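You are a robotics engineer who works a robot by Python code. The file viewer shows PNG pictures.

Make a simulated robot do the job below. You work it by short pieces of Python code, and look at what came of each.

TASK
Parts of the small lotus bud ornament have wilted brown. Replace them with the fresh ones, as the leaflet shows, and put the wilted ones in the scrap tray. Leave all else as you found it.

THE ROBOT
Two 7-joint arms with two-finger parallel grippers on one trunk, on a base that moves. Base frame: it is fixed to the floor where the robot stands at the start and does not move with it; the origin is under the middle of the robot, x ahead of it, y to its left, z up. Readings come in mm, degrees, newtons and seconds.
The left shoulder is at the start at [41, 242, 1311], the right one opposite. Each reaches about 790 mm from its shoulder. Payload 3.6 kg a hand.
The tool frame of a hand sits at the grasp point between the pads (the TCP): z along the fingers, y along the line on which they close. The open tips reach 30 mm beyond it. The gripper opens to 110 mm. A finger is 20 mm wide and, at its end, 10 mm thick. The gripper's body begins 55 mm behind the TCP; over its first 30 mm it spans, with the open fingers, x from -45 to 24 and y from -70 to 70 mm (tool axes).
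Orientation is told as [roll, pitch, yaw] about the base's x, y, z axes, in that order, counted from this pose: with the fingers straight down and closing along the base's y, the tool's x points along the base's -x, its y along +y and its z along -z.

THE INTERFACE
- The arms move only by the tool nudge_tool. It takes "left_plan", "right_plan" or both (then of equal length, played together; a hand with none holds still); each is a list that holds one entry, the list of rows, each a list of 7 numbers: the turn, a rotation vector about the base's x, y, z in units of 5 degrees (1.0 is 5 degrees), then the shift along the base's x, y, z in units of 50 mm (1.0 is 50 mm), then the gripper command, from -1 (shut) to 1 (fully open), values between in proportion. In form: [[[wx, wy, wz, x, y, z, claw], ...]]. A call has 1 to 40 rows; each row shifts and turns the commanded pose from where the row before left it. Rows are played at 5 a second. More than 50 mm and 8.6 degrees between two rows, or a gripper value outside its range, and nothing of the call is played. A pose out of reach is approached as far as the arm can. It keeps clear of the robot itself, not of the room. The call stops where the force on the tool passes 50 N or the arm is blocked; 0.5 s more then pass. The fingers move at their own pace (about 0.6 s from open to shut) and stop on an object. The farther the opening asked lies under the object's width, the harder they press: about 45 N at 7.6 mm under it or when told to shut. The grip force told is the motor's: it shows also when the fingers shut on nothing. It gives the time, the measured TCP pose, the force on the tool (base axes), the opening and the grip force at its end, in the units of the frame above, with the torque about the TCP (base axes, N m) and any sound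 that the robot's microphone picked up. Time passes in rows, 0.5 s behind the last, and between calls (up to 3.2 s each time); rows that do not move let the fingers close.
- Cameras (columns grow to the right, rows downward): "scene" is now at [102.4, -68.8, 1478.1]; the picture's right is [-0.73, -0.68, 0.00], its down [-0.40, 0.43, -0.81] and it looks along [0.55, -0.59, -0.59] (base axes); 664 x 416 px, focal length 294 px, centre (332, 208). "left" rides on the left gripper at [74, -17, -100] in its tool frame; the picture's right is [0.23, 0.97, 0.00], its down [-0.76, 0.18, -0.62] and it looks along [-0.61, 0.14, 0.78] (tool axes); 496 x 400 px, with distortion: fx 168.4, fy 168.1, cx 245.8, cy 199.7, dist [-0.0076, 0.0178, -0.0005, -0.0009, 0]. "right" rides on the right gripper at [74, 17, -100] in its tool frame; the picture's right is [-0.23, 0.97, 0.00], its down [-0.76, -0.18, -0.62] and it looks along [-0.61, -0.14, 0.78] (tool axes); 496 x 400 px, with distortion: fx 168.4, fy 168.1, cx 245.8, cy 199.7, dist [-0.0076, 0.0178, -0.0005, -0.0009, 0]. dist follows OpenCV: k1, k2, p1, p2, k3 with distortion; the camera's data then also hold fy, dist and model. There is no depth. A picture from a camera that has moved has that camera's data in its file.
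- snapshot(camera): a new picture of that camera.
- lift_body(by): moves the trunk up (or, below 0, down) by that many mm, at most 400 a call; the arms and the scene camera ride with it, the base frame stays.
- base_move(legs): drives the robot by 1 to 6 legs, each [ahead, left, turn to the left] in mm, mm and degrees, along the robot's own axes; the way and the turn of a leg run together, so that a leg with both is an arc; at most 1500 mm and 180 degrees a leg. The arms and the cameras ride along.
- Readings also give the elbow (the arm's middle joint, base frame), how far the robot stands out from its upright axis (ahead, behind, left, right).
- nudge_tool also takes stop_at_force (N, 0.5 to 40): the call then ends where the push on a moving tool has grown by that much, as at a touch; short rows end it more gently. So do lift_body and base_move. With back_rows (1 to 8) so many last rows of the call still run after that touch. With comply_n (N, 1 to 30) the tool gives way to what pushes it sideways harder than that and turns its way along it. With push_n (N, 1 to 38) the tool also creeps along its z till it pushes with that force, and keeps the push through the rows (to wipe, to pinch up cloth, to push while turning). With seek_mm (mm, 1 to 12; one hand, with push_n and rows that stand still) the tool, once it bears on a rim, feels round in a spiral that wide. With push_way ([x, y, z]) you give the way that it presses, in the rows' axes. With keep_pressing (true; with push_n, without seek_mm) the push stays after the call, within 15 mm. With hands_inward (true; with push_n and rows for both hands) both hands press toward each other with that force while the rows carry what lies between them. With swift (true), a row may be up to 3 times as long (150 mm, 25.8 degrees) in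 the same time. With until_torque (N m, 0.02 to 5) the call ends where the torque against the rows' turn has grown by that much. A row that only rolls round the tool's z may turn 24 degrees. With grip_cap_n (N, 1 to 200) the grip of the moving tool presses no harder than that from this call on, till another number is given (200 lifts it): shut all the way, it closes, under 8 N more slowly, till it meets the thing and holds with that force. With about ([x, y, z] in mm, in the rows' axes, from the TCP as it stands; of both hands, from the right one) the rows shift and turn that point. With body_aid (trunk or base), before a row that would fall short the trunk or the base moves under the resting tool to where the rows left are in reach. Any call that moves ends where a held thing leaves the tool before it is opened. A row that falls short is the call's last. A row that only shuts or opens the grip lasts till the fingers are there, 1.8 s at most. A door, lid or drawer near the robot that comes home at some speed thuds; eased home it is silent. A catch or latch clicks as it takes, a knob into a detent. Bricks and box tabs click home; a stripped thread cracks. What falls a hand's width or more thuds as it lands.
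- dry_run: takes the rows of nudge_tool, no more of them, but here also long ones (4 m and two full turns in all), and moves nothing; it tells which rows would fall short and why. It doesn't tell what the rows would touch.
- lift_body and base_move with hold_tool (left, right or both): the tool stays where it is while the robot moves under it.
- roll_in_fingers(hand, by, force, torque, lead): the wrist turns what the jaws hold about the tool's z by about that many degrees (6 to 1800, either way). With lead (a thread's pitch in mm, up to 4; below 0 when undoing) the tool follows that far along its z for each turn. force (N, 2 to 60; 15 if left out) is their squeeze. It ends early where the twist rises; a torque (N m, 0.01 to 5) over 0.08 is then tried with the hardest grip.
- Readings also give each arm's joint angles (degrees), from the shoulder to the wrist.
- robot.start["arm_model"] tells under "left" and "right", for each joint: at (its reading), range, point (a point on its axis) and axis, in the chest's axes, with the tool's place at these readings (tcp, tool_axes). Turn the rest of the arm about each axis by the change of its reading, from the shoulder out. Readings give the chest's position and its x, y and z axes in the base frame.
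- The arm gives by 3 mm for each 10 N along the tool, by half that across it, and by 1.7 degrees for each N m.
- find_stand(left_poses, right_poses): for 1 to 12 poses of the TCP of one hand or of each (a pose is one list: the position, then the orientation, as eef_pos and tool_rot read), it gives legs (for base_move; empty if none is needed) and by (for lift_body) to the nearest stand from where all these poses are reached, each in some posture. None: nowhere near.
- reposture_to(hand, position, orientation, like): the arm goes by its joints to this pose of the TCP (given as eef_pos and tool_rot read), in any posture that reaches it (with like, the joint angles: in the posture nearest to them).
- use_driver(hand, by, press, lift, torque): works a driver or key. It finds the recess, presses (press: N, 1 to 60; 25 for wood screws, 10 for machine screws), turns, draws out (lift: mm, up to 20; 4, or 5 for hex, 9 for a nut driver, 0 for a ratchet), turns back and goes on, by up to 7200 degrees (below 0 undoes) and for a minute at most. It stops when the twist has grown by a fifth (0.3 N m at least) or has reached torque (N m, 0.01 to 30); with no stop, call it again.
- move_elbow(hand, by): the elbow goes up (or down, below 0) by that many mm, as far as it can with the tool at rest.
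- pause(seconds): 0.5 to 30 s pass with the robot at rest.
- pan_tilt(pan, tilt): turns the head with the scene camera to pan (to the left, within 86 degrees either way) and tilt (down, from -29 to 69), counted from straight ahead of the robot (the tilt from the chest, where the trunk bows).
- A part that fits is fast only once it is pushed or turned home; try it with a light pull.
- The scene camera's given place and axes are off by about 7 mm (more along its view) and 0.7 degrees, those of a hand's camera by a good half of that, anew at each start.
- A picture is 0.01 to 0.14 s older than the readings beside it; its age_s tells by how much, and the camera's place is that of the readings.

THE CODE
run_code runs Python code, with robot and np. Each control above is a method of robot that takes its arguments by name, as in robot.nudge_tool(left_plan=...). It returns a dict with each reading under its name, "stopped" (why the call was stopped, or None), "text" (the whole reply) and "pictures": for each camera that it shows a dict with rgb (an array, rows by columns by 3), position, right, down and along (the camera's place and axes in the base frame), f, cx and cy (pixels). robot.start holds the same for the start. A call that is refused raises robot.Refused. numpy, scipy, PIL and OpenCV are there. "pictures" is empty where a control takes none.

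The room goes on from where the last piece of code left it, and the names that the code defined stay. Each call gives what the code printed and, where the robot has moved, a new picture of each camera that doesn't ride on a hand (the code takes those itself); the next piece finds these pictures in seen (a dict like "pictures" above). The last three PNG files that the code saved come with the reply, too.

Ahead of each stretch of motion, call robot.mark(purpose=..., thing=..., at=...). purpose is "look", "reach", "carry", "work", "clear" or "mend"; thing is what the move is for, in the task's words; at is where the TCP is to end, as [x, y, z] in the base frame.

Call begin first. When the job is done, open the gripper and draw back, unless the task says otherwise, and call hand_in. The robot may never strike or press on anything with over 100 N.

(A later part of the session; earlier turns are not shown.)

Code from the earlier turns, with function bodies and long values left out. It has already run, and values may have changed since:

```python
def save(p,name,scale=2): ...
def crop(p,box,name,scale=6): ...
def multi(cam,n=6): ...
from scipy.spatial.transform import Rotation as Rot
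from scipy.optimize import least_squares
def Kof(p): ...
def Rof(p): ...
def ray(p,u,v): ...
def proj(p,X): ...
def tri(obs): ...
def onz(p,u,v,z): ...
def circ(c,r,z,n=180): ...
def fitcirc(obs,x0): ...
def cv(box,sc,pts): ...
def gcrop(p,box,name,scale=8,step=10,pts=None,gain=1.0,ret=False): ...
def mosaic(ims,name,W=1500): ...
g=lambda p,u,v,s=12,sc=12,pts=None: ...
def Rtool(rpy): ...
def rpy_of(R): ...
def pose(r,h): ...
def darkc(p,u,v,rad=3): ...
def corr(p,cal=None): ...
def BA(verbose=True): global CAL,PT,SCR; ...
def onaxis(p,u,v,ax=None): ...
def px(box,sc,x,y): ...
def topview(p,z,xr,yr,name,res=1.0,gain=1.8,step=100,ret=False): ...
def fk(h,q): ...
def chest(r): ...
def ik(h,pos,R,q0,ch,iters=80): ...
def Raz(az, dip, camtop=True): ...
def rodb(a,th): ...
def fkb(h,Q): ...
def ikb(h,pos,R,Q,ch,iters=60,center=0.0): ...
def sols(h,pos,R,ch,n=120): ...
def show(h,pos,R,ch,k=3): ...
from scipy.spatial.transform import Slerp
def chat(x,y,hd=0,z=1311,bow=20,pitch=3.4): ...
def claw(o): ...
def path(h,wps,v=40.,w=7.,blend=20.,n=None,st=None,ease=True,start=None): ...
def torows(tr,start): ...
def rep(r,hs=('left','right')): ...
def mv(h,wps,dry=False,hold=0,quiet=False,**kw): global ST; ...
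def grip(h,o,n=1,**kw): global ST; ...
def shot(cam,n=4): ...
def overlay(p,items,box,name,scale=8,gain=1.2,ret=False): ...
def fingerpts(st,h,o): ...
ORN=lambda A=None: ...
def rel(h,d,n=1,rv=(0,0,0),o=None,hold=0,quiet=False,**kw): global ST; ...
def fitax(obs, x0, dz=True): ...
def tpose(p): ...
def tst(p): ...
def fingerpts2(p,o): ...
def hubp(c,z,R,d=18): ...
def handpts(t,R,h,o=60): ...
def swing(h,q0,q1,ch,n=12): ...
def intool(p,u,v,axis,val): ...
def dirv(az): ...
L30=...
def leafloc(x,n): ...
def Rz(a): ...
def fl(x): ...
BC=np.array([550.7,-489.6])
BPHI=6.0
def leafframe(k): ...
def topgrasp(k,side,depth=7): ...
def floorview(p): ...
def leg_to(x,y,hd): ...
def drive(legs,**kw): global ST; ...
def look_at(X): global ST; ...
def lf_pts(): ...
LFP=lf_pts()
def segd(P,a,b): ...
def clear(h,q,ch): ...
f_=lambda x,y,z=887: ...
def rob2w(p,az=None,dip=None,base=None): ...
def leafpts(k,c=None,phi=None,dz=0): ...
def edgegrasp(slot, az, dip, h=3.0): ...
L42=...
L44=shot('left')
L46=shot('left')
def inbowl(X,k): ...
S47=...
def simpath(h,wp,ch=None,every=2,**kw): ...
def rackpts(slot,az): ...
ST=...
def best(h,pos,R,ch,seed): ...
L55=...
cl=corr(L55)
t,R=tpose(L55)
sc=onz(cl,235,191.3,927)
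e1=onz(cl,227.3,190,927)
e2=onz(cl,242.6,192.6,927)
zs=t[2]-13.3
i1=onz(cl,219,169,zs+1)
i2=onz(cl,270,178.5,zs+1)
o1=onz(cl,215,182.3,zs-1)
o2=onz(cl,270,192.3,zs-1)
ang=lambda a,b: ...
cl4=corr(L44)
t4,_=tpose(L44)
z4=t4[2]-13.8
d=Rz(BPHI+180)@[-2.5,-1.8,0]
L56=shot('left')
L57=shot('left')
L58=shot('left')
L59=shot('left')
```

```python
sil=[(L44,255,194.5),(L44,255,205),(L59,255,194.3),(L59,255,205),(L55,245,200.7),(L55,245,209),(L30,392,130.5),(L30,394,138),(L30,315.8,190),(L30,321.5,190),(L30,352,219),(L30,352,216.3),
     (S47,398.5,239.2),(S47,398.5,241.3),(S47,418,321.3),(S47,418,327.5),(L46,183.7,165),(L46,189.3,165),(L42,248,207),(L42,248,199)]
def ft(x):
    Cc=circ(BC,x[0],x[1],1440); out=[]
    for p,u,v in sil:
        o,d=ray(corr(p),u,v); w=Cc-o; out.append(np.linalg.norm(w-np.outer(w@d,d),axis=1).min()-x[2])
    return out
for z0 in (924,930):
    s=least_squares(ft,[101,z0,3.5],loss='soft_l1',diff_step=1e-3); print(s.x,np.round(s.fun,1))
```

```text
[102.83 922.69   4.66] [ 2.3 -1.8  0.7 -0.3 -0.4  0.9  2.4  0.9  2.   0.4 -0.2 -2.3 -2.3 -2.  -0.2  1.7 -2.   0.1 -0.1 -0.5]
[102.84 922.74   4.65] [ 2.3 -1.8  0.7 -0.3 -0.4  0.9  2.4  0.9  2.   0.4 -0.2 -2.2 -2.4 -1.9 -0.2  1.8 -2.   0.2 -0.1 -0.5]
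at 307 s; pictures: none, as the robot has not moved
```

```python
RODP=np.array([[*BC,z] for z in np.arange(930,1196,5.)])
def clear(h,q,ch):
    t,R,pts,_=fkb(h,np.array([q],float)); c,C=ch; P=pts[0]@C.T+c; T=c+C@t[0]; Rw=C@R[0]; H=handpts(T,Rw,h)
    Lr=(RODP-T)@Rw; box=np.linalg.norm(np.maximum(0,np.maximum([-45,-65,-125]-Lr,Lr-[24,65,-55])),axis=1).min()
    return dict(lf=[round(segd(LFP,P[1],P[3])),round(segd(LFP,P[3],P[5])),round(segd(LFP,P[5],T)),round(min(np.linalg.norm(LFP-x,axis=1).min() for x in H))],
      rod=[round(segd(RODP,P[3],P[5])),round(segd(RODP,P[5],T-100*Rw[:,2])),round(box),round(min(np.linalg.norm(RODP-x,axis=1).min() for x in H))],el=P[3].round().astype(int).tolist())
G6,R6=topgrasp(6,1); ax6=leafframe(6)[3]
t,R=pose(ST,'left')
Rm=Slerp([0,1],Rot.from_matrix([R,R6]))(0.55).as_matrix()
wp6=[(t+[0,0,55],None,54),([470,-570,1065],Rm,40),([545,-615,1055],R6,28),(G6+38*ax6,None,26)]
simpath('left',wp6+[(G6,None,None)],blend=10); r=mv('left',wp6+[(G6,None,None),(G6+[0,0,50],None,None)],dry=True,blend=10)
```

```text
[ 451. -502. 1005.] [46, 30, -84, 127, 36, -123, -51] [0.] {'lf': [242, 240, 255, 209], 'rod': [250, 180, 129, 81], 'el': [278, -229, 1103]}
[ 459. -530. 1032.] [43, 19, -69, 122, 62, -144, -50] [0.] {'lf': [226, 226, 283, 236], 'rod': [221, 165, 114, 71], 'el': [289, -287, 1084]}
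[ 467. -560. 1057.] [57, 12, -71, 112, 102, -164, -26] [0.] {'lf': [212, 212, 311, 263], 'rod': [182, 157, 97, 71], 'el': [344, -324, 1134]}
[ 496. -586. 1062.] [64, 4, -69, 93, 115, -163, -30] [0.] {'lf': [225, 225, 332, 279], 'rod': [140, 144, 70, 65], 'el': [366, -366, 1166]}
[ 535. -609. 1056.] [66, -9, -61, 65, 114, -164, -44] [0.] {'lf': [269, 269, 353, 298], 'rod': [118, 150, 72, 67], 'el': [368, -432, 1185]}
[ 561. -601. 1004.] [60, -17, -45, 46, 75, -146, -76] [0.] {'lf': [305, 305, 352, 293], 'rod': [119, 143, 67, 65], 'el': [347, -473, 1168]}
[ 561. -589.  965.] [59, -15, -49, 43, 69, -134, -84] [0.] {'lf': [297, 296, 346, 286], 'rod': [111, 131, 55, 54], 'el': [344, -464, 1158]}
15 rows: every row is in reach
at 307 s; pictures: scene
```

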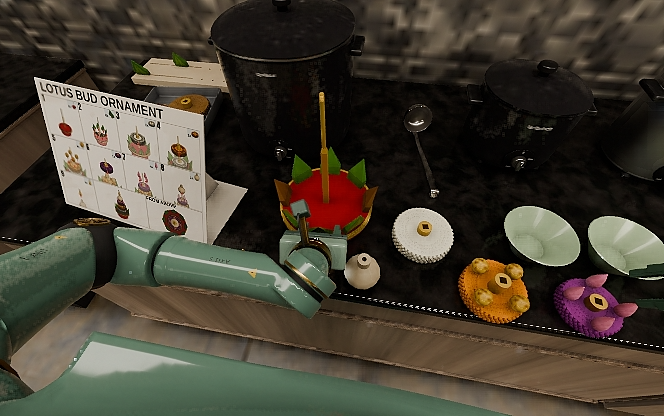

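```python
wp6=[(t+[0,0,55],None,54),([475,-560,1055],Raz(0,68),40),([545,-605,1040],Slerp([0,1],Rot.from_matrix([Raz(4,88),R6]))(0.5).as_matrix(),28),(G6+38*ax6,R6,26)]
simpath('left',wp6+[(G6,None,None)],blend=10); r=mv('left',wp6+[(G6,None,None),(G6+[0,0,50],None,None)],dry=True,blend=10)
if 'every row' in r['text']:
    robot.mark(purpose='reach',thing='wilted leaf at the right',at=G6.tolist())
    mv('left',wp6,blend=10,hold=1); print(clear('left',ST['left_joint angles'],chest(ST)))
    L60=shot('left');S60=shot('scene'); print(tpose(L60)[0],G6+38*ax6)
    overlay(L60,[leafpts(6),leafpts(7),leafpts(5),fingerpts2(L60,26)],(185,80,315,220),'a.png',7,gain=1.3)
    u,v=proj(corr(S60),[*BC,927])[0]; overlay(S60,[leafpts(4),leafpts(3)],(int(u-65),int(v-60),int(u+65),int(v+60)),'b.png',8,gain=1.4)
```

```text
[ 450. -500.  972.] [45, 31, -89, 122, 29, -116, -50] [0.] {'lf': [245, 240, 253, 202], 'rod': [252, 181, 130, 82], 'el': [275, -227, 1101]}
[ 456. -515. 1019.] [47, 28, -78, 126, 48, -126, -54] [0.] {'lf': [233, 233, 268, 217], 'rod': [231, 168, 118, 71], 'el': [289, -242, 1105]}
[ 467. -542. 1040.] [51, 21, -68, 120, 73, -134, -55] [0.] {'lf': [217, 217, 293, 233], 'rod': [190, 146, 93, 61], 'el': [315, -275, 1114]}
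[ 488. -568. 1052.] [57, 14, -65, 107, 93, -140, -55] [0.] {'lf': [210, 210, 316, 250], 'rod': [144, 125, 61, 59], 'el': [345, -313, 1138]}
[ 528. -594. 1044.] [64, 2, -64, 80, 102, -142, -59] [0.] {'lf': [229, 229, 339, 272], 'rod': [101, 121, 46, 42], 'el': [368, -374, 1169]}
[ 560. -601. 1005.] [67, -11, -64, 49, 92, -137, -73] [0.] {'lf': [280, 280, 351, 291], 'rod': [104, 140, 65, 64], 'el': [366, -446, 1188]}
[ 561. -589.  965.] [64, -11, -66, 43, 85, -128, -81] [0.] {'lf': [283, 283, 346, 286], 'rod': [103, 131, 55, 54], 'el': [359, -449, 1176]}
15 rows: every row is in reach
left pos [560.9, -598.8, 1002.4] rot [-17.8, 0.2, -173.7] F [-0.9, -0.1, -0.7] T [-0.01, -0.01, -0.01] open 26.6 gf 0.0 q [68, -11, -67, 47, 94, -135, -73] el [368, -448, 1192]
  >> left joints allow a turn about the tool's z of: [90.0, -250.0]
   err [-1.5  2.   1.4] [-0.2 -0.2  0.3]
{'lf': [282, 282, 351, 292], 'rod': [105, 142, 66, 64], 'el': [367, -448, 1193]}
[ 561.23 -599.21 1001.5 ] [ 562.39 -600.84 1001.01]
at 310 s; pictures: scene, a.png, b.png
```

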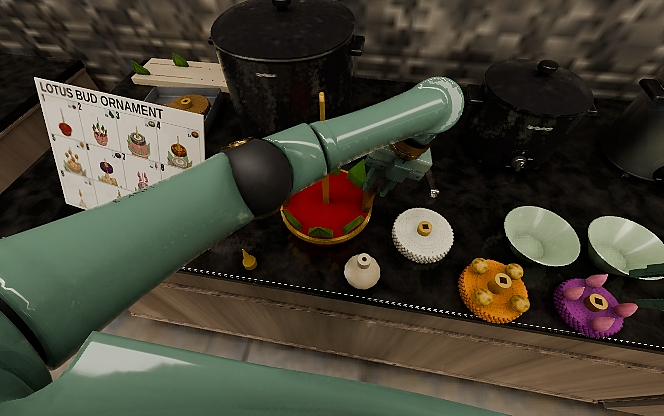

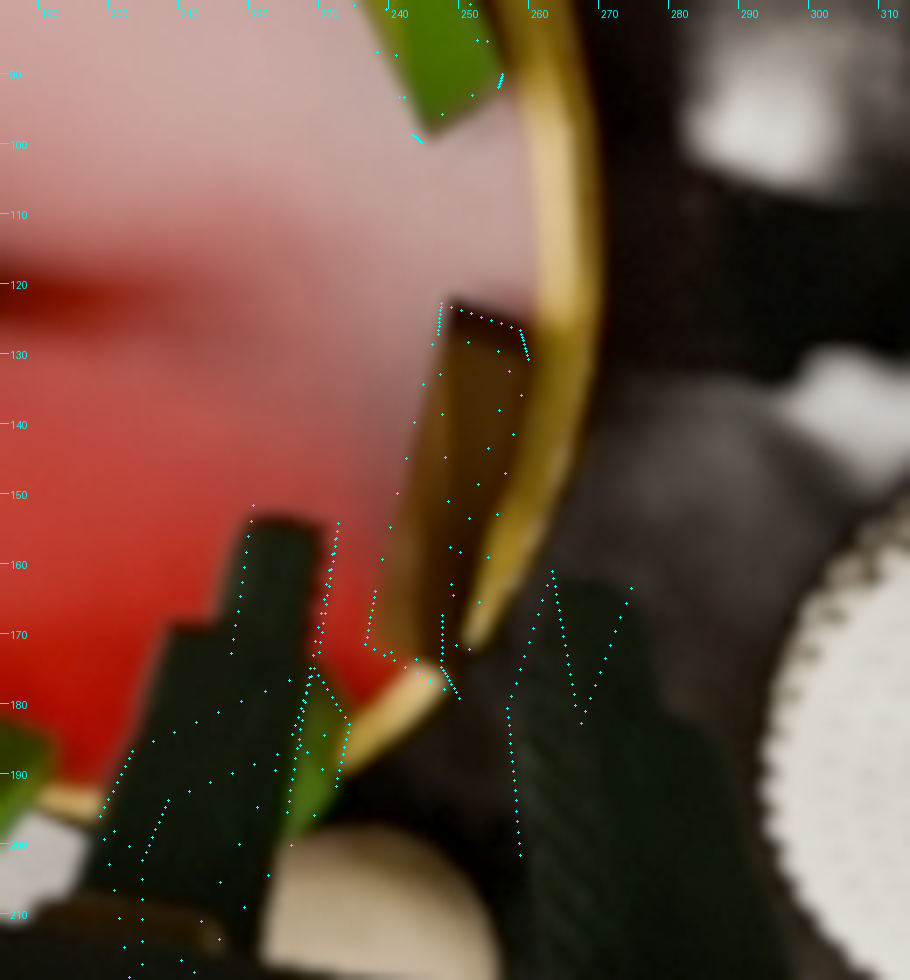

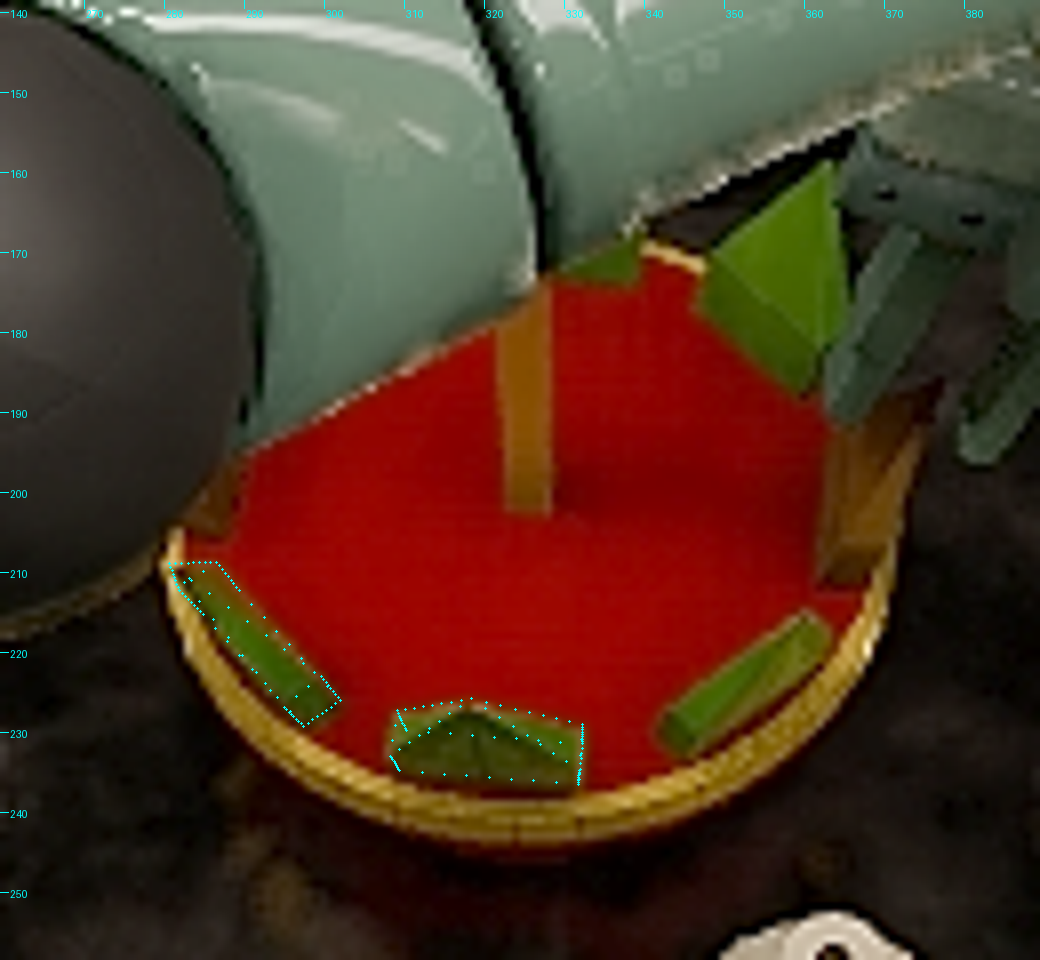

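```python
L61=shot('left'); S61=shot('scene')
overlay(L61,[leafpts(6),fingerpts2(L61,26)],(150,130,370,330),'a.png',4)
gcrop(S61,(0,0,664,416),'b.png',2,50)
print(tpose(L61)); rep(ST)
```

```text
(array([ 561.23, -599.21, 1001.5 ]), array([[ 0.99,  0.1 , -0.03],
       [ 0.11, -0.95,  0.3 ],
       [ 0.  , -0.31, -0.95]]))
left pos [560.9, -598.8, 1002.4] rot [-17.8, 0.2, -173.7] F [-0.9, -0.1, -0.7] T [-0.01, -0.01, -0.01] open 26.6 gf 0.0 q [68, -11, -67, 47, 94, -135, -73] el [368, -448, 1192]
right pos [392.2, -991.9, 1059.3] rot [-18.0, -0.3, 97.0] F [-0.2, -0.4, 1.3] T [-0.02, -0.01, -0.02] open 30.6 gf 0.1 q [-20, 134, -21, 134, 63, -20, -14] el [212, -1080, 1490]
  >> left joints allow a turn about the tool's z of: [90.0, -250.0]
at 310 s; pictures: a.png, b.png
```

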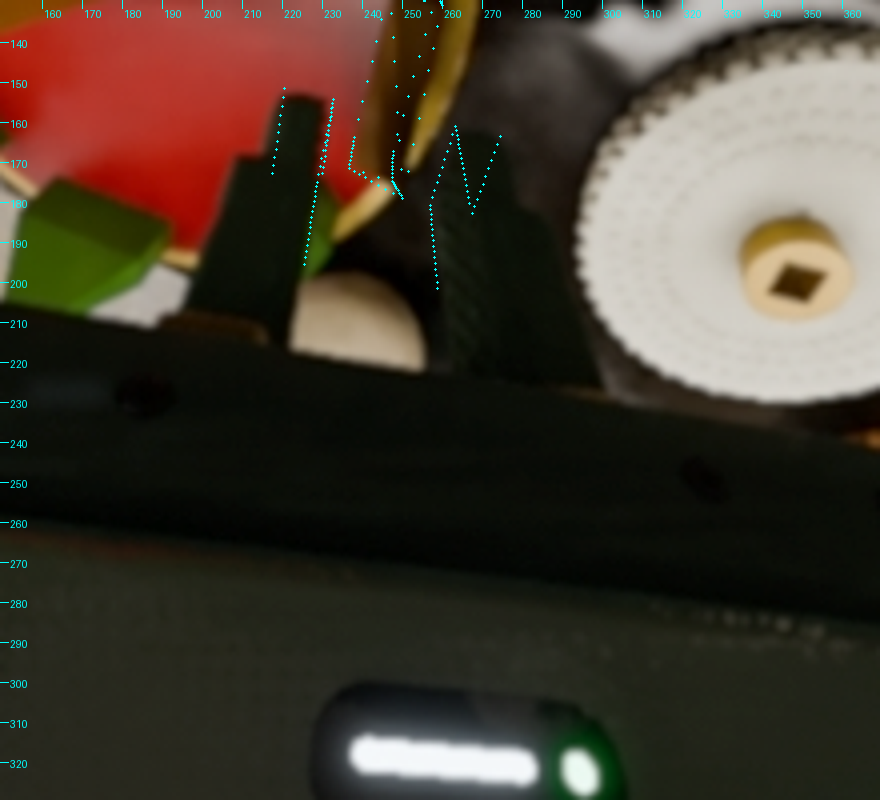

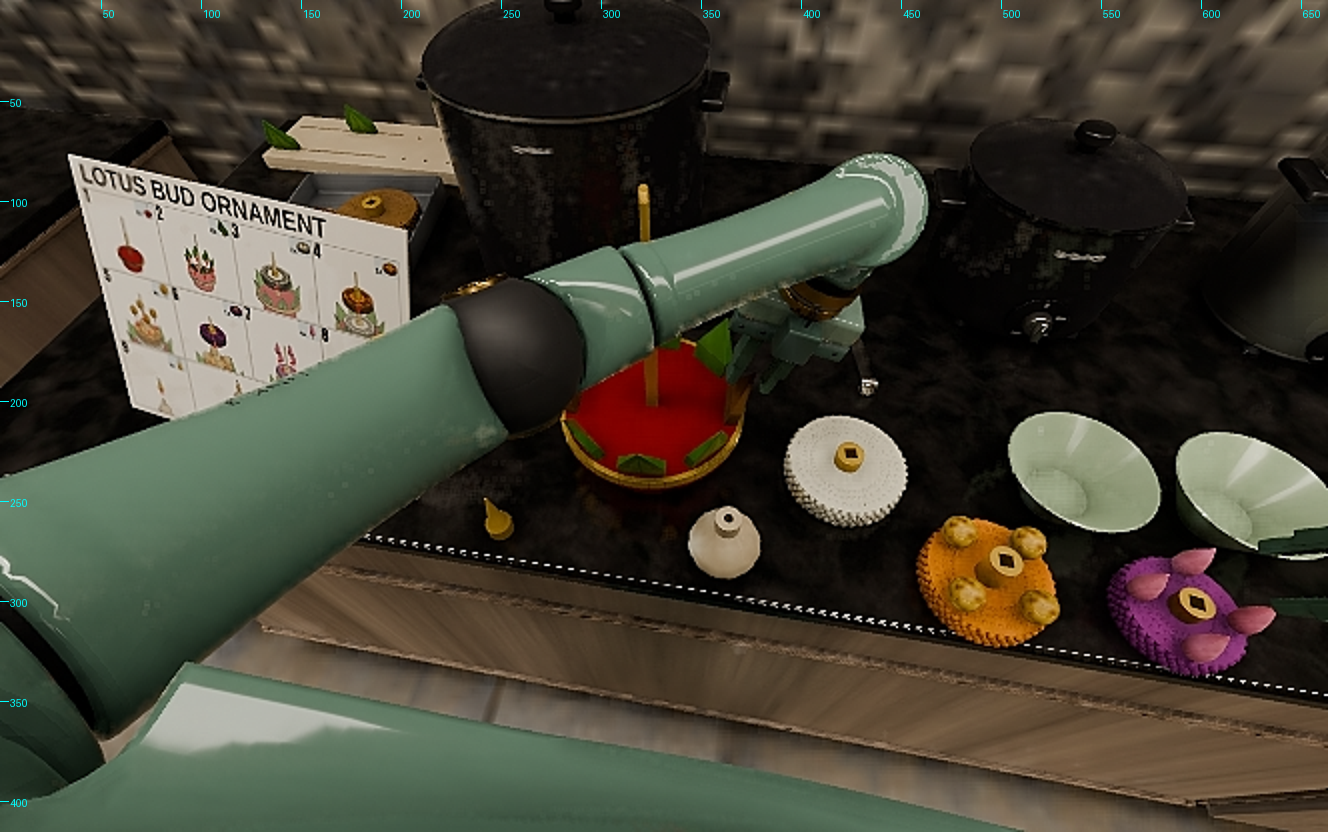

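```python
c6,n6,et6,ax6=leafframe(6)
G6t=G6+0.8*n6
robot.mark(purpose='reach',thing='wilted leaf at the right',at=G6t.tolist())
mv('left',[(G6t,R6,26)],v=15,start=tpose(L61),stop_at_force=8)
grip('left',0,grip_cap_n=40)
L62=shot('left')
overlay(L62,[leafpts(6),fingerpts2(L62,ST['left_opening'])],(170,90,330,250),'a.png',5)
```

```text
left pos [561.5, -590.2, 964.1] rot [-17.8, 0.1, -174.4] F [-0.3, -0.2, 0.0] T [-0.01, 0.0, 0.01] open 26.6 gf 0.1 q [65, -11, -69, 43, 87, -126, -81] el [362, -447, 1177]
  >> left joints allow a turn about the tool's z of: [90.0, -260.0]
   err [ 0.3 -0.3 -0.5] [-0.2 -0.1 -0.4]
left pos [561.6, -590.5, 964.4] rot [-18.2, -0.1, -174.3] F [-0.2, 0.5, 1.1] T [0.03, 0.01, -0.01] open 10.3 gf 33.6 q [66, -12, -69, 42, 86, -126, -82] el [361, -448, 1183]
  >> left joints allow a turn about the tool's z of: [90.0, -260.0]
at 313 s; pictures: scene, a.png
```

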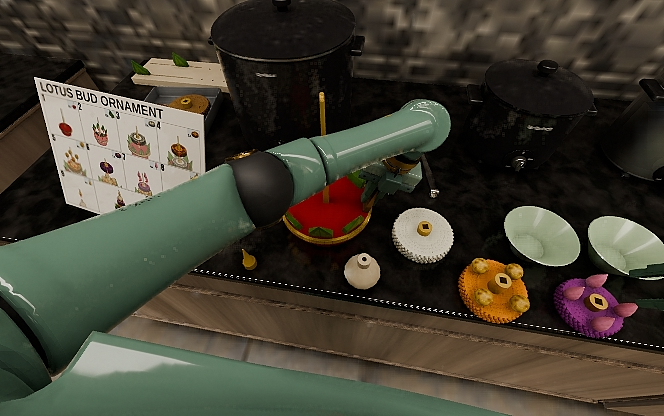

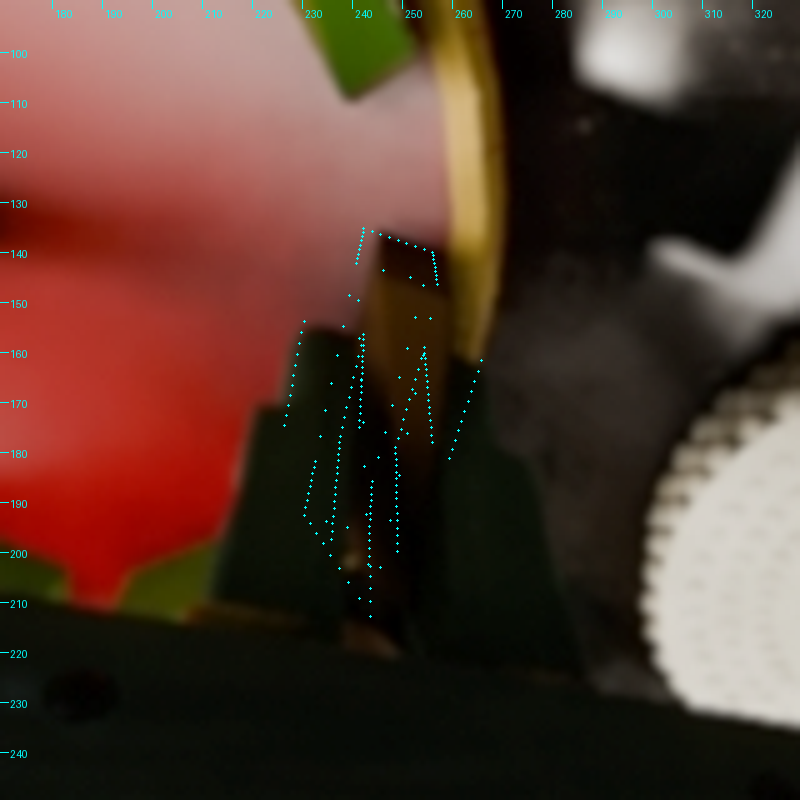

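```python
P6g=pose(ST,'left'); 
robot.mark(purpose='work',thing='wilted leaf at the right',at=(P6g[0]+[0,0,30]).tolist())
rel('left',[0,0,30],n=5,stop_at_force=20)
L63=shot('left')
overlay(L63,[leafpts(6)],(170,90,330,250),'a.png',5)
```

```text
left pos [561.7, -590.4, 994.8] rot [-18.0, 0.0, -174.3] F [-1.1, 1.3, -0.1] T [0.02, -0.01, 0.03] open 10.3 gf 33.7 q [67, -10, -67, 48, 92, -134, -75] el [368, -440, 1186]
  >> left joints allow a turn about the tool's z of: [90.0, -250.0]
at 315 s; pictures: scene, a.png
```

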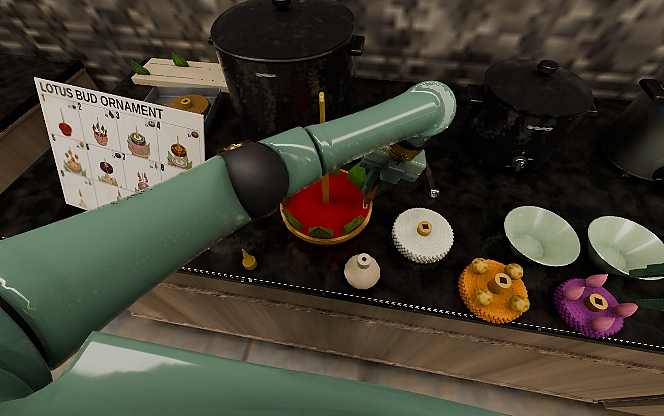

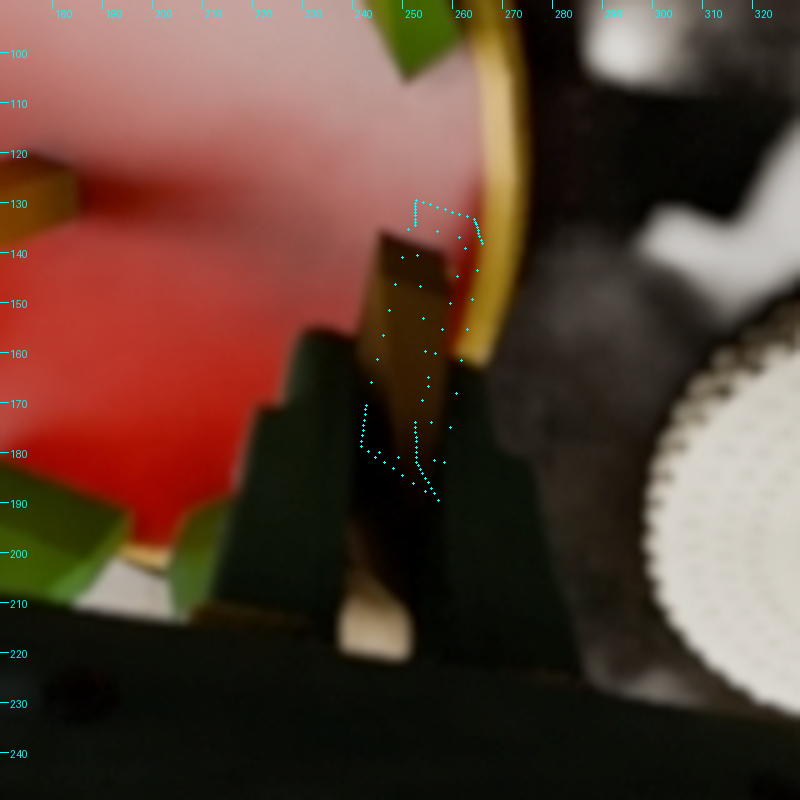

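```python
PC,RC=rob2w([448,325,1240],5,38); print(PC)
sl=Slerp([0,1],Rot.from_matrix([R6,RC]))
wpL=[((555,-590,1050),R6,None),((470,-545,1130),sl(0.3).as_matrix(),None),((455,-420,1205),sl(0.7).as_matrix(),None),(PC,RC,None)]
simpath('left',wpL)
mv('left',wpL,dry=True)
G4,R4=topgrasp(4,1); c4,n4,et4,ax4=leafframe(4); print(G4,R4)
wpR=[((420,-640,1070),R4,None),(G4+75*ax4,R4,26),(G4+38*ax4,R4,26)]
simpath('right',wpR)
mv('right',wpR,dry=True)
```

```text
[ 493.04 -270.18 1240.  ]
[ 550. -587. 1049.] [70, -5, -67, 61, 111, -152, -56] [0.] {'lf': [257, 257, 332, 275], 'rod': [95, 127, 51, 48], 'el': [377, -416, 1200]}
[ 501. -561. 1101.] [77, 9, -76, 92, 128, -155, -33] [0.] {'lf': [223, 223, 308, 259], 'rod': [129, 118, 48, 46], 'el': [390, -341, 1230]}
[ 467. -518. 1146.] [84, 20, -78, 115, 129, -153, -24] [0.] {'lf': [234, 234, 278, 228], 'rod': [186, 134, 85, 72], 'el': [386, -278, 1266]}
[ 459. -452. 1186.] [83, 34, -72, 131, 125, -154, -25] [0.] {'lf': [265, 265, 231, 180], 'rod': [238, 161, 103, 63], 'el': [355, -207, 1273]}
[ 464. -383. 1214.] [69, 46, -52, 139, 115, -155, -41] [0.] {'lf': [294, 294, 187, 140], 'rod': [275, 200, 123, 90], 'el': [303, -153, 1232]}
[ 483. -310. 1231.] [43, 46, -17, 140, 96, -146, -75] [0.] {'lf': [304, 304, 150, 114], 'rod': [308, 243, 164, 149], 'el': [248, -146, 1157]}
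[ 493. -270. 1240.] [34, 42, -2, 138, 88, -137, -94] [0.] {'lf': [303, 303, 144, 116], 'rod': [331, 272, 193, 186], 'el': [229, -157, 1125]}
14 rows: every row is in reach
[ 451.14 -500.06  964.87] [[ 0.1  -0.95  0.31]
 [-0.99 -0.1   0.03]
 [ 0.   -0.31 -0.95]]
[ 394. -972. 1060.] [-22, 132, -15, 136, 63, -27, -8] [0.] {'lf': [776, 766, 730, 675], 'rod': [538, 522, 449, 447], 'el': [217, -1084, 1483]}
[ 400. -894. 1062.] [-35, 134, 7, 141, 65, -42, 11] [0.] {'lf': [776, 692, 652, 597], 'rod': [465, 447, 372, 370], 'el': [262, -1069, 1466]}
[ 406. -816. 1065.] [-46, 146, 25, 141, 70, -49, 28] [0.] {'lf': [776, 618, 575, 520], 'rod': [394, 374, 296, 294], 'el': [321, -1009, 1466]}
[ 412. -739. 1067.] [-64, 147, 51, 135, 85, -72, 33] [5.] {'lf': [774, 548, 500, 446], 'rod': [329, 306, 225, 223], 'el': [363, -995, 1399]}
[ 418. -661. 1069.] [-66, 147, 63, 128, 92, -80, 41] [110.] {'lf': [773, 527, 469, 435], 'rod': [301, 265, 199, 198], 'el': [366, -992, 1396]}
[ 423. -584. 1056.] [-66, 147, 66, 122, 93, -83, 48] [221.] {'lf': [773, 522, 462, 419], 'rod': [291, 250, 196, 196], 'el': [366, -992, 1397]}
[ 429. -513. 1034.] [-66, 147, 67, 118, 92, -84, 55] [325.] {'lf': [773, 521, 467, 407], 'rod': [286, 247, 180, 179], 'el': [366, -991, 1398]}
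[ 439. -501. 1001.] [-66, 147, 64, 116, 87, -81, 56] [361.] {'lf': [773, 520, 476, 409], 'rod': [283, 251, 180, 179], 'el': [366, -992, 1396]}
15 rows: right hand would fall short: row 12, 13, 14, 15 (row 12: the arm would meet the other arm; short by 39.0 mm and 0.0 degrees; the last pose is in reach with the trunk moved by 100.0 mm; with body_aid the robot looks for a place from which the rows are in reach)
at 315 s; pictures: scene
```

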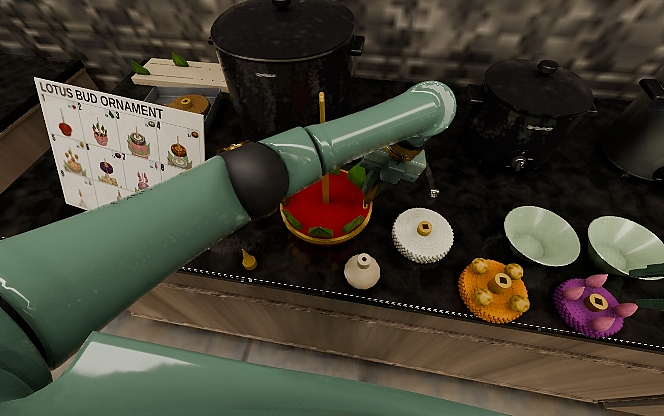

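```python
wpL=[((553,-596,1050),R6,None),((462,-555,1130),sl(0.3).as_matrix(),None),((448,-420,1205),sl(0.7).as_matrix(),None),(PC,RC,None)]
robot.mark(purpose='carry',thing='wilted leaf at the right',at=PC.tolist())
mv('left',wpL,v=35)
r=mv('right',wpR,dry=True)
print(r.keys())
```

```text
left pos [494.1, -268.2, 1240.4] rot [-0.1, 51.9, -173.6] F [0.4, -0.1, -0.2] T [0.01, -0.02, 0.0] open 10.3 gf 32.7 q [61, 75, -43, 138, 80, -98, -88] el [178, -70, 1276]
  >> left joints allow a turn about the tool's z of: [80.0, -260.0]
   err [1.1 2.  0.4] [ 0.1  0.1 -0. ]
15 rows: every row is in reach
dict_keys(['stopped', 'text', 'every row is in reach', 'pictures'])
at 318 s; pictures: scene
```

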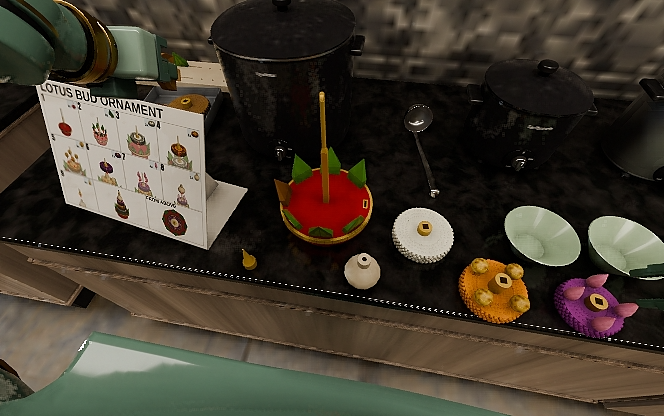

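```python
robot.mark(purpose='reach',thing='fresh leaf in the front slot',at=G4.tolist())
mv('right',wpR,v=40)
R64=shot('right')
print(tpose(R64))
a=overlay(R64,[leafpts(4),fingerpts2(R64,26)],(170,90,330,250),'a.png',5)
gcrop(R64,(0,0,496,400),'b.png',2,50)
```

```text
right pos [439.4, -501.5, 1002.3] rot [-17.8, 0.1, 96.2] F [-0.2, 0.0, -0.7] T [-0.02, -0.01, -0.02] open 26.1 gf 0.0 q [59, -4, -80, 92, 80, -123, 34] el [360, -793, 1142]
  >> right joints allow a turn about the tool's z of: [150.0, -200.0]
   err [-0.1 -0.2  1.3] [-0.1  0.2  0.2]
(array([ 440.97, -499.95, 1003.61]), array([[ 0.1 , -0.95,  0.3 ],
       [-0.99, -0.1 ,  0.03],
       [ 0.  , -0.31, -0.95]]))
at 323 s; pictures: scene, a.png, b.png
```

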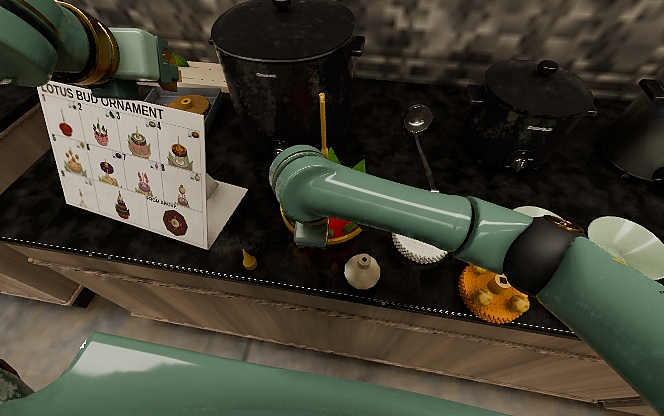

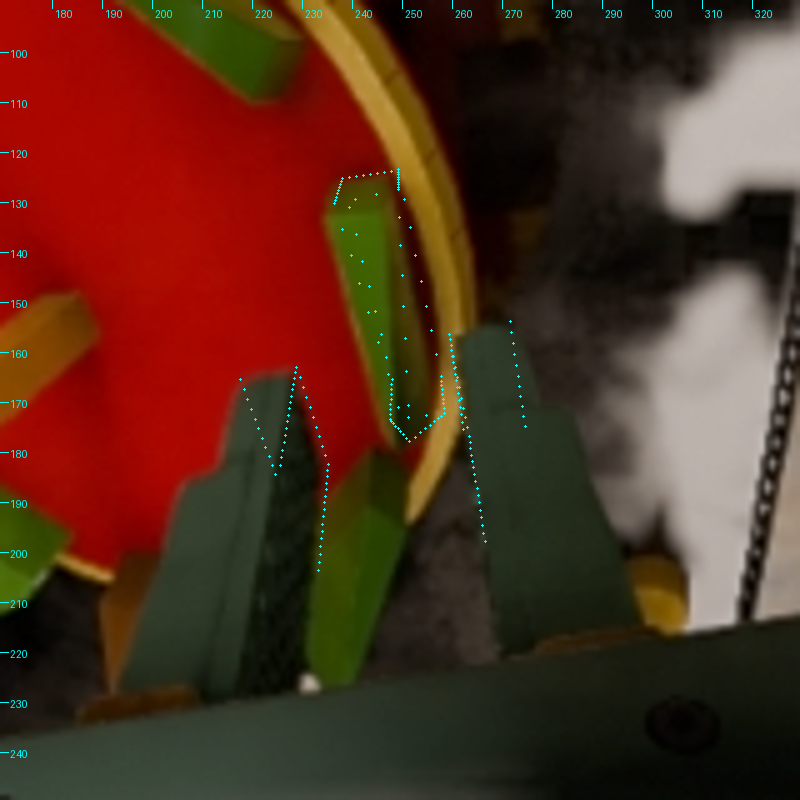

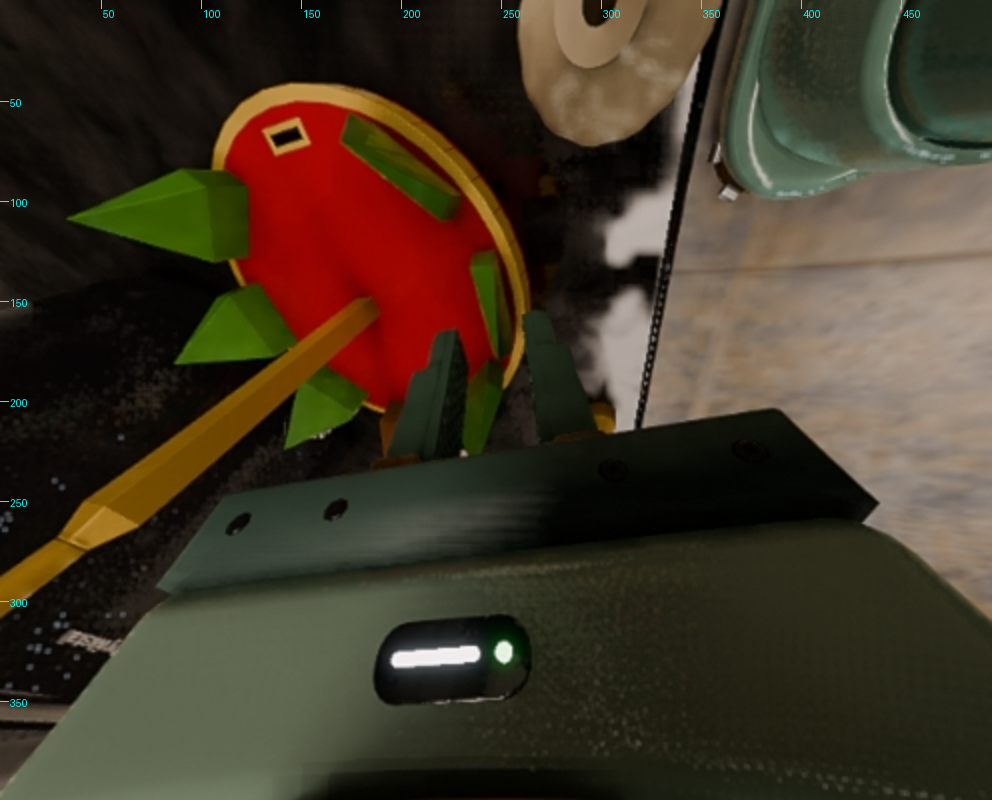

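```python
def slotpts(k,c=None,phi=None,z=927,r=88.):
    c=BC if c is None else c; phi=BPHI if phi is None else phi
    V=np.array([[r-2,-9,z],[r+2,-9,z],[r+2,9,z],[r-2,9,z],[r-2,-9,z]],float)
    X=np.concatenate([np.linspace(a,b,5,endpoint=False) for a,b in zip(V[:-1],V[1:])])
    return np.array([*c,0])+X@Rz(phi+45*k).T
a=overlay(R64,[leafpts(k) for k in (4,5,7,0,1)]+[slotpts(6)],(20,30,280,240),'a.png',4)
overlay(R64,[slotpts(6)],(122,50,166,86),'b.png',20)
gcrop(R64,(222,112,270,190),'c.png',12,10,gain=1.5)
```

```text
at 323 s; pictures: a.png, b.png, c.png
```

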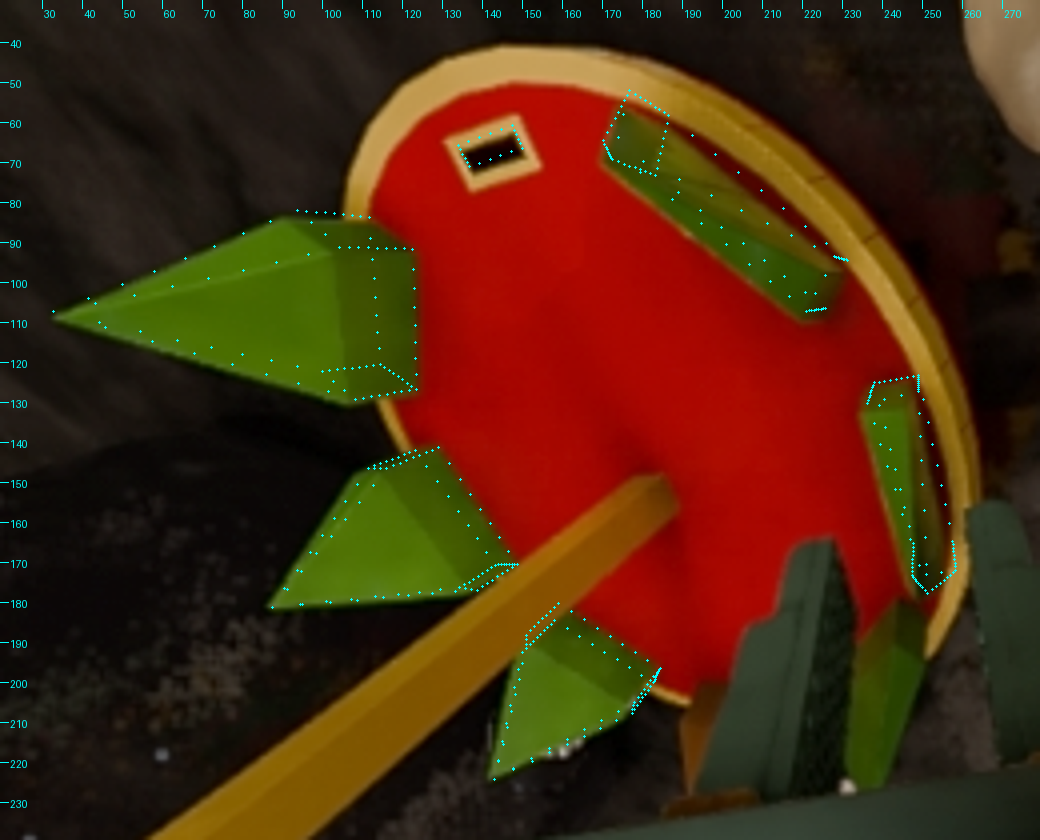

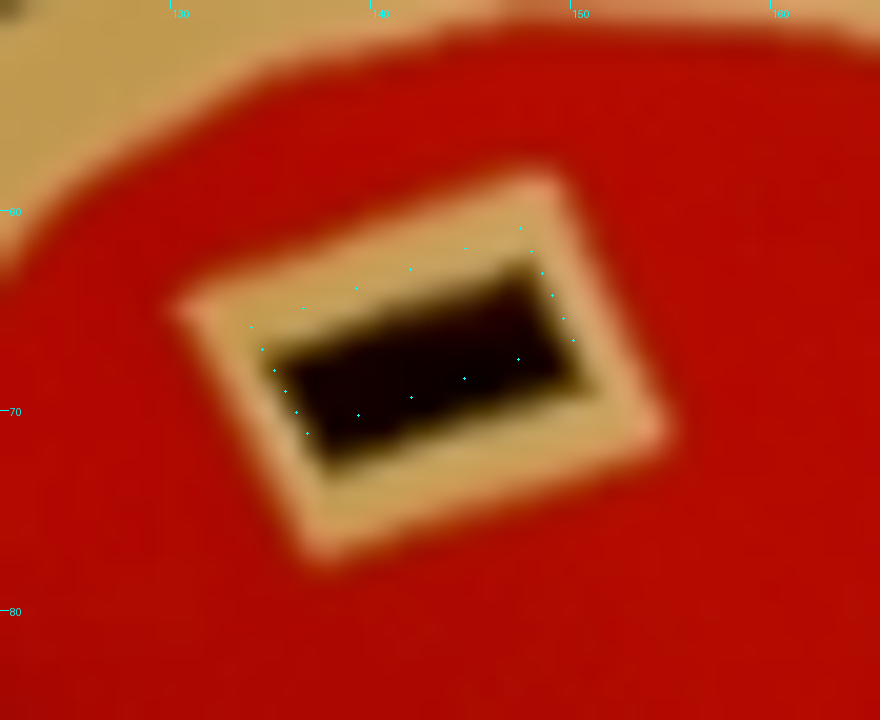

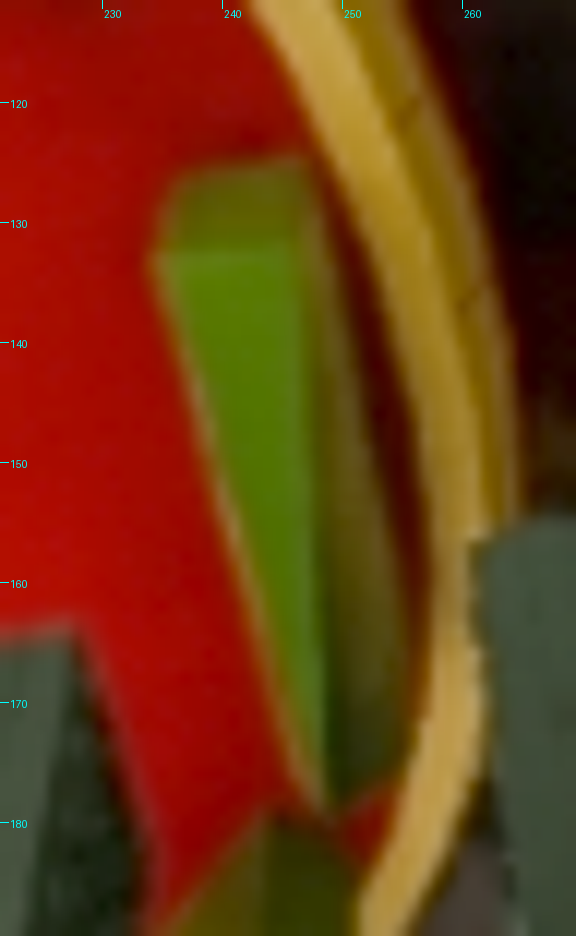

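```python
from scipy.optimize import least_squares
def bp(k,v,x): return np.array([x[0],x[1],x[3]])+Rz(x[2]+45*k)@np.array(v,float)
def fitbowl(p,obs,x0=None,wz=1.):
    pc=corr(p)
    def res(x): return np.concatenate([(proj(pc,bp(k,v,x)[None])[0]-uv) for k,v,uv in obs]+[[wz*x[3]]])
    s=least_squares(res,x0 or [*BC,BPHI,0]); print('bowl',s.x.round(2)); print(s.fun[:-1].reshape(-1,2).round(1).tolist()); return s.x
TIP=[109.8,0,989]
obs=[(6,[88,0,927],(142.8,68.0)),(7,TIP,(32.5,108.7)),(0,TIP,(86.3,181.5)),(1,TIP,(141.5,224.7)),(4,TIP,(248.7,179.5)),
 (4,[86.9,23.7,944.2],(234.2,133)),(4,[99,23.9,942],(246.8,132)),(4,[82.2,23.2,927.2],(236.3,125.8)),(4,[94.3,23.2,927],(247,124.3))]
x64=fitbowl(R64,obs,wz=0.2)
for z in (925,927): print(inbowl(onz(corr(R64),142.8,68.0,z),6))
print([inbowl(onz(corr(R64),u,v,927),6).round(1) for u,v in [(134.5,67.3),(147.8,62.5),(151.3,69.0),(137.7,73.3)]])
print([inbowl(onz(corr(R64),u,v,z),4).round(1) for u,v,z in [(234.2,133,944.2),(246.8,132,942),(236.3,125.8,927),(247,124.3,927),(248.7,179.5,989)]])
```

```text
bowl [ 553.42 -488.17    5.51   -0.32]
[[-1.3, 0.3], [0.2, -0.3], [0.2, -0.2], [0.4, -0.6], [0.0, 0.4], [0.3, -0.5], [0.2, -2.1], [-0.1, 1.5], [0.2, 1.5]]
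[ 86.92   2.04 925.  ]
[ 86.71   0.17 927.  ]
[array([ 89. ,   9.4, 927. ]), array([ 89. ,  -8.5, 927. ]), array([ 84.2,  -8.9, 927. ]), array([ 84.4,   9.3, 927. ])]
[array([ 83.9,  21.5, 944.2]), array([ 95.8,  20.2, 942. ]), array([ 80.1,  22.8, 927. ]), array([ 91.9,  22.7, 927. ]), array([107.2,  -1.5, 989. ])]
at 323 s; pictures: none, as the robot has not moved
```

```python
G4t=G4+[2.5,1.2,0]
mv('right',[(G4t,R4,26)],v=15,start=tpose(R64),stop_at_force=8)
grip('right',0,grip_cap_n=40)
R65=shot('right'); P4g=pose(ST,'right'); print(tpose(R65)[0])
gcrop(R65,(0,0,496,300),'b.png',2.5,50)
```

```text
right pos [452.2, -499.8, 962.1] rot [-17.8, 0.0, 96.2] F [0.2, -0.2, -0.5] T [0.0, 0.02, -0.03] open 26.1 gf 0.0 q [56, -4, -81, 85, 72, -113, 25] el [350, -790, 1130]
  >> right joints allow a turn about the tool's z of: [130.0, -200.0]
   err [-1.4 -0.9 -2.8] [-0.   0.2  0.2]
right pos [450.2, -499.4, 964.6] rot [-17.9, -0.1, 96.0] F [-1.2, 0.2, 1.0] T [-0.02, 0.03, 0.01] open 10.6 gf 33.7 q [56, -4, -82, 85, 72, -114, 26] el [344, -794, 1130]
  >> right joints allow a turn about the tool's z of: [130.0, -200.0]
[ 451.61 -498.96  963.09]
at 327 s; pictures: scene, b.png
```

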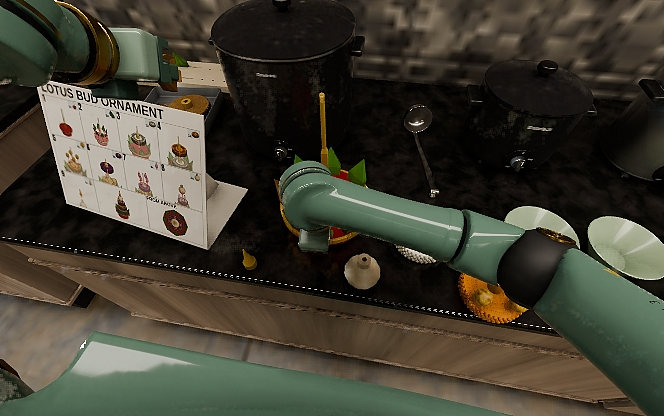

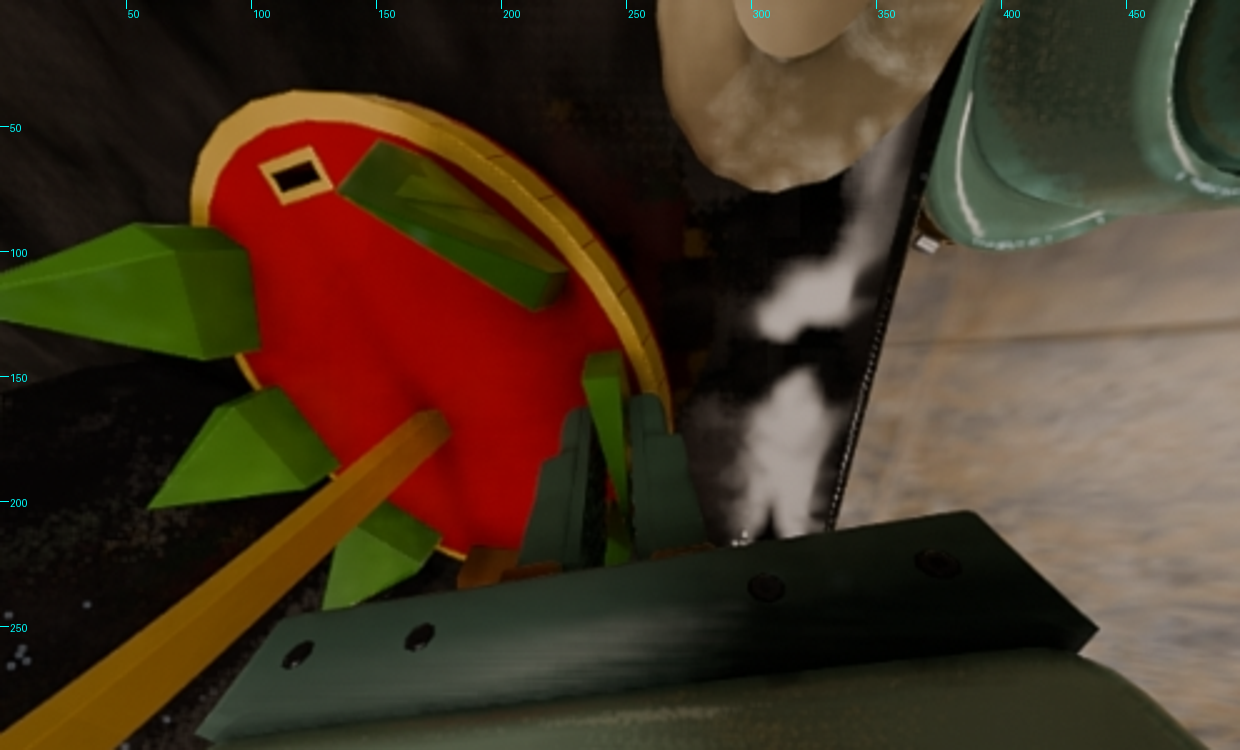

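```python
P4m=np.array([451.3,-499.4,963.4]); BCr=np.array([550.9,-489.3,0])
def about(P,th): return BCr+Rz(th)@(np.array(P)-BCr)
robot.mark(purpose='carry',thing='fresh leaf to the right slot',at=about(P4m,90).tolist())
rel('right',[0,0,20],n=3,stop_at_force=20)
R66=shot('right'); print(tpose(R66)[0])
gcrop(R66,(0,0,330,260),'b.png',3.5,50)
wp=[(about(P4m,3)+[0,0,75],Rz(3)@R4,None),(about(P4m,25)+[0,0,100],Rz(25)@R4,None),(about(P4m,45)+[0,0,105],Rz(45)@R4,None),(about(P4m,65)+[0,0,100],Rz(65)@R4,None),(about(P4m,87)+[0,0,75],Rz(87)@R4,None),(about(P4m,90)+[0,0,20],Rz(90)@R4,None)]
simpath('right',wp,blend=12); mv('right',wp,dry=True,blend=12)
```

```text
right pos [452.0, -501.3, 984.0] rot [-18.1, -0.1, 96.1] F [-0.5, -0.6, 0.0] T [0.01, 0.01, 0.02] open 10.6 gf 33.7 q [58, -4, -80, 88, 76, -118, 28] el [357, -794, 1140]
  >> right joints allow a turn about the tool's z of: [150.0, -200.0]
[ 452.21 -497.96  986.35]
[ 452. -502. 1003.] [60, -3, -79, 90, 79, -121, 29] [0.] {'lf': [572, 310, 256, 200], 'rod': [158, 131, 55, 53], 'el': [360, -795, 1144]}
[ 456. -516. 1046.] [63, 0, -75, 97, 87, -125, 24] [0.] {'lf': [587, 337, 270, 212], 'rod': [160, 129, 53, 52], 'el': [373, -813, 1162]}
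[ 464. -538. 1061.] [63, 5, -72, 101, 89, -122, 7] [0.] {'lf': [614, 365, 290, 229], 'rod': [165, 130, 54, 53], 'el': [376, -842, 1162]}
[ 478. -556. 1066.] [62, 9, -67, 102, 90, -119, -12] [0.] {'lf': [635, 383, 305, 244], 'rod': [165, 129, 53, 52], 'el': [374, -864, 1159]}
[ 495. -571. 1067.] [61, 11, -63, 100, 92, -116, -32] [0.] {'lf': [649, 397, 318, 258], 'rod': [166, 130, 54, 52], 'el': [371, -878, 1156]}
[ 515. -582. 1064.] [60, 12, -60, 94, 95, -114, -53] [0.] {'lf': [653, 405, 327, 271], 'rod': [165, 130, 54, 53], 'el': [370, -883, 1155]}
[ 537. -587. 1051.] [60, 10, -57, 85, 97, -113, -74] [0.] {'lf': [645, 404, 331, 279], 'rod': [161, 129, 53, 52], 'el': [370, -874, 1153]}
[ 557. -589. 1024.] [59, 7, -55, 74, 96, -111, -94] [0.] {'lf': [629, 399, 337, 280], 'rod': [159, 131, 55, 53], 'el': [369, -858, 1150]}
[ 561. -589.  983.] [56, 5, -54, 68, 91, -106, -103] [0.] {'lf': [621, 391, 342, 283], 'rod': [159, 131, 55, 53], 'el': [360, -848, 1136]}
17 rows: every row is in reach
at 328 s; pictures: scene, b.png
```

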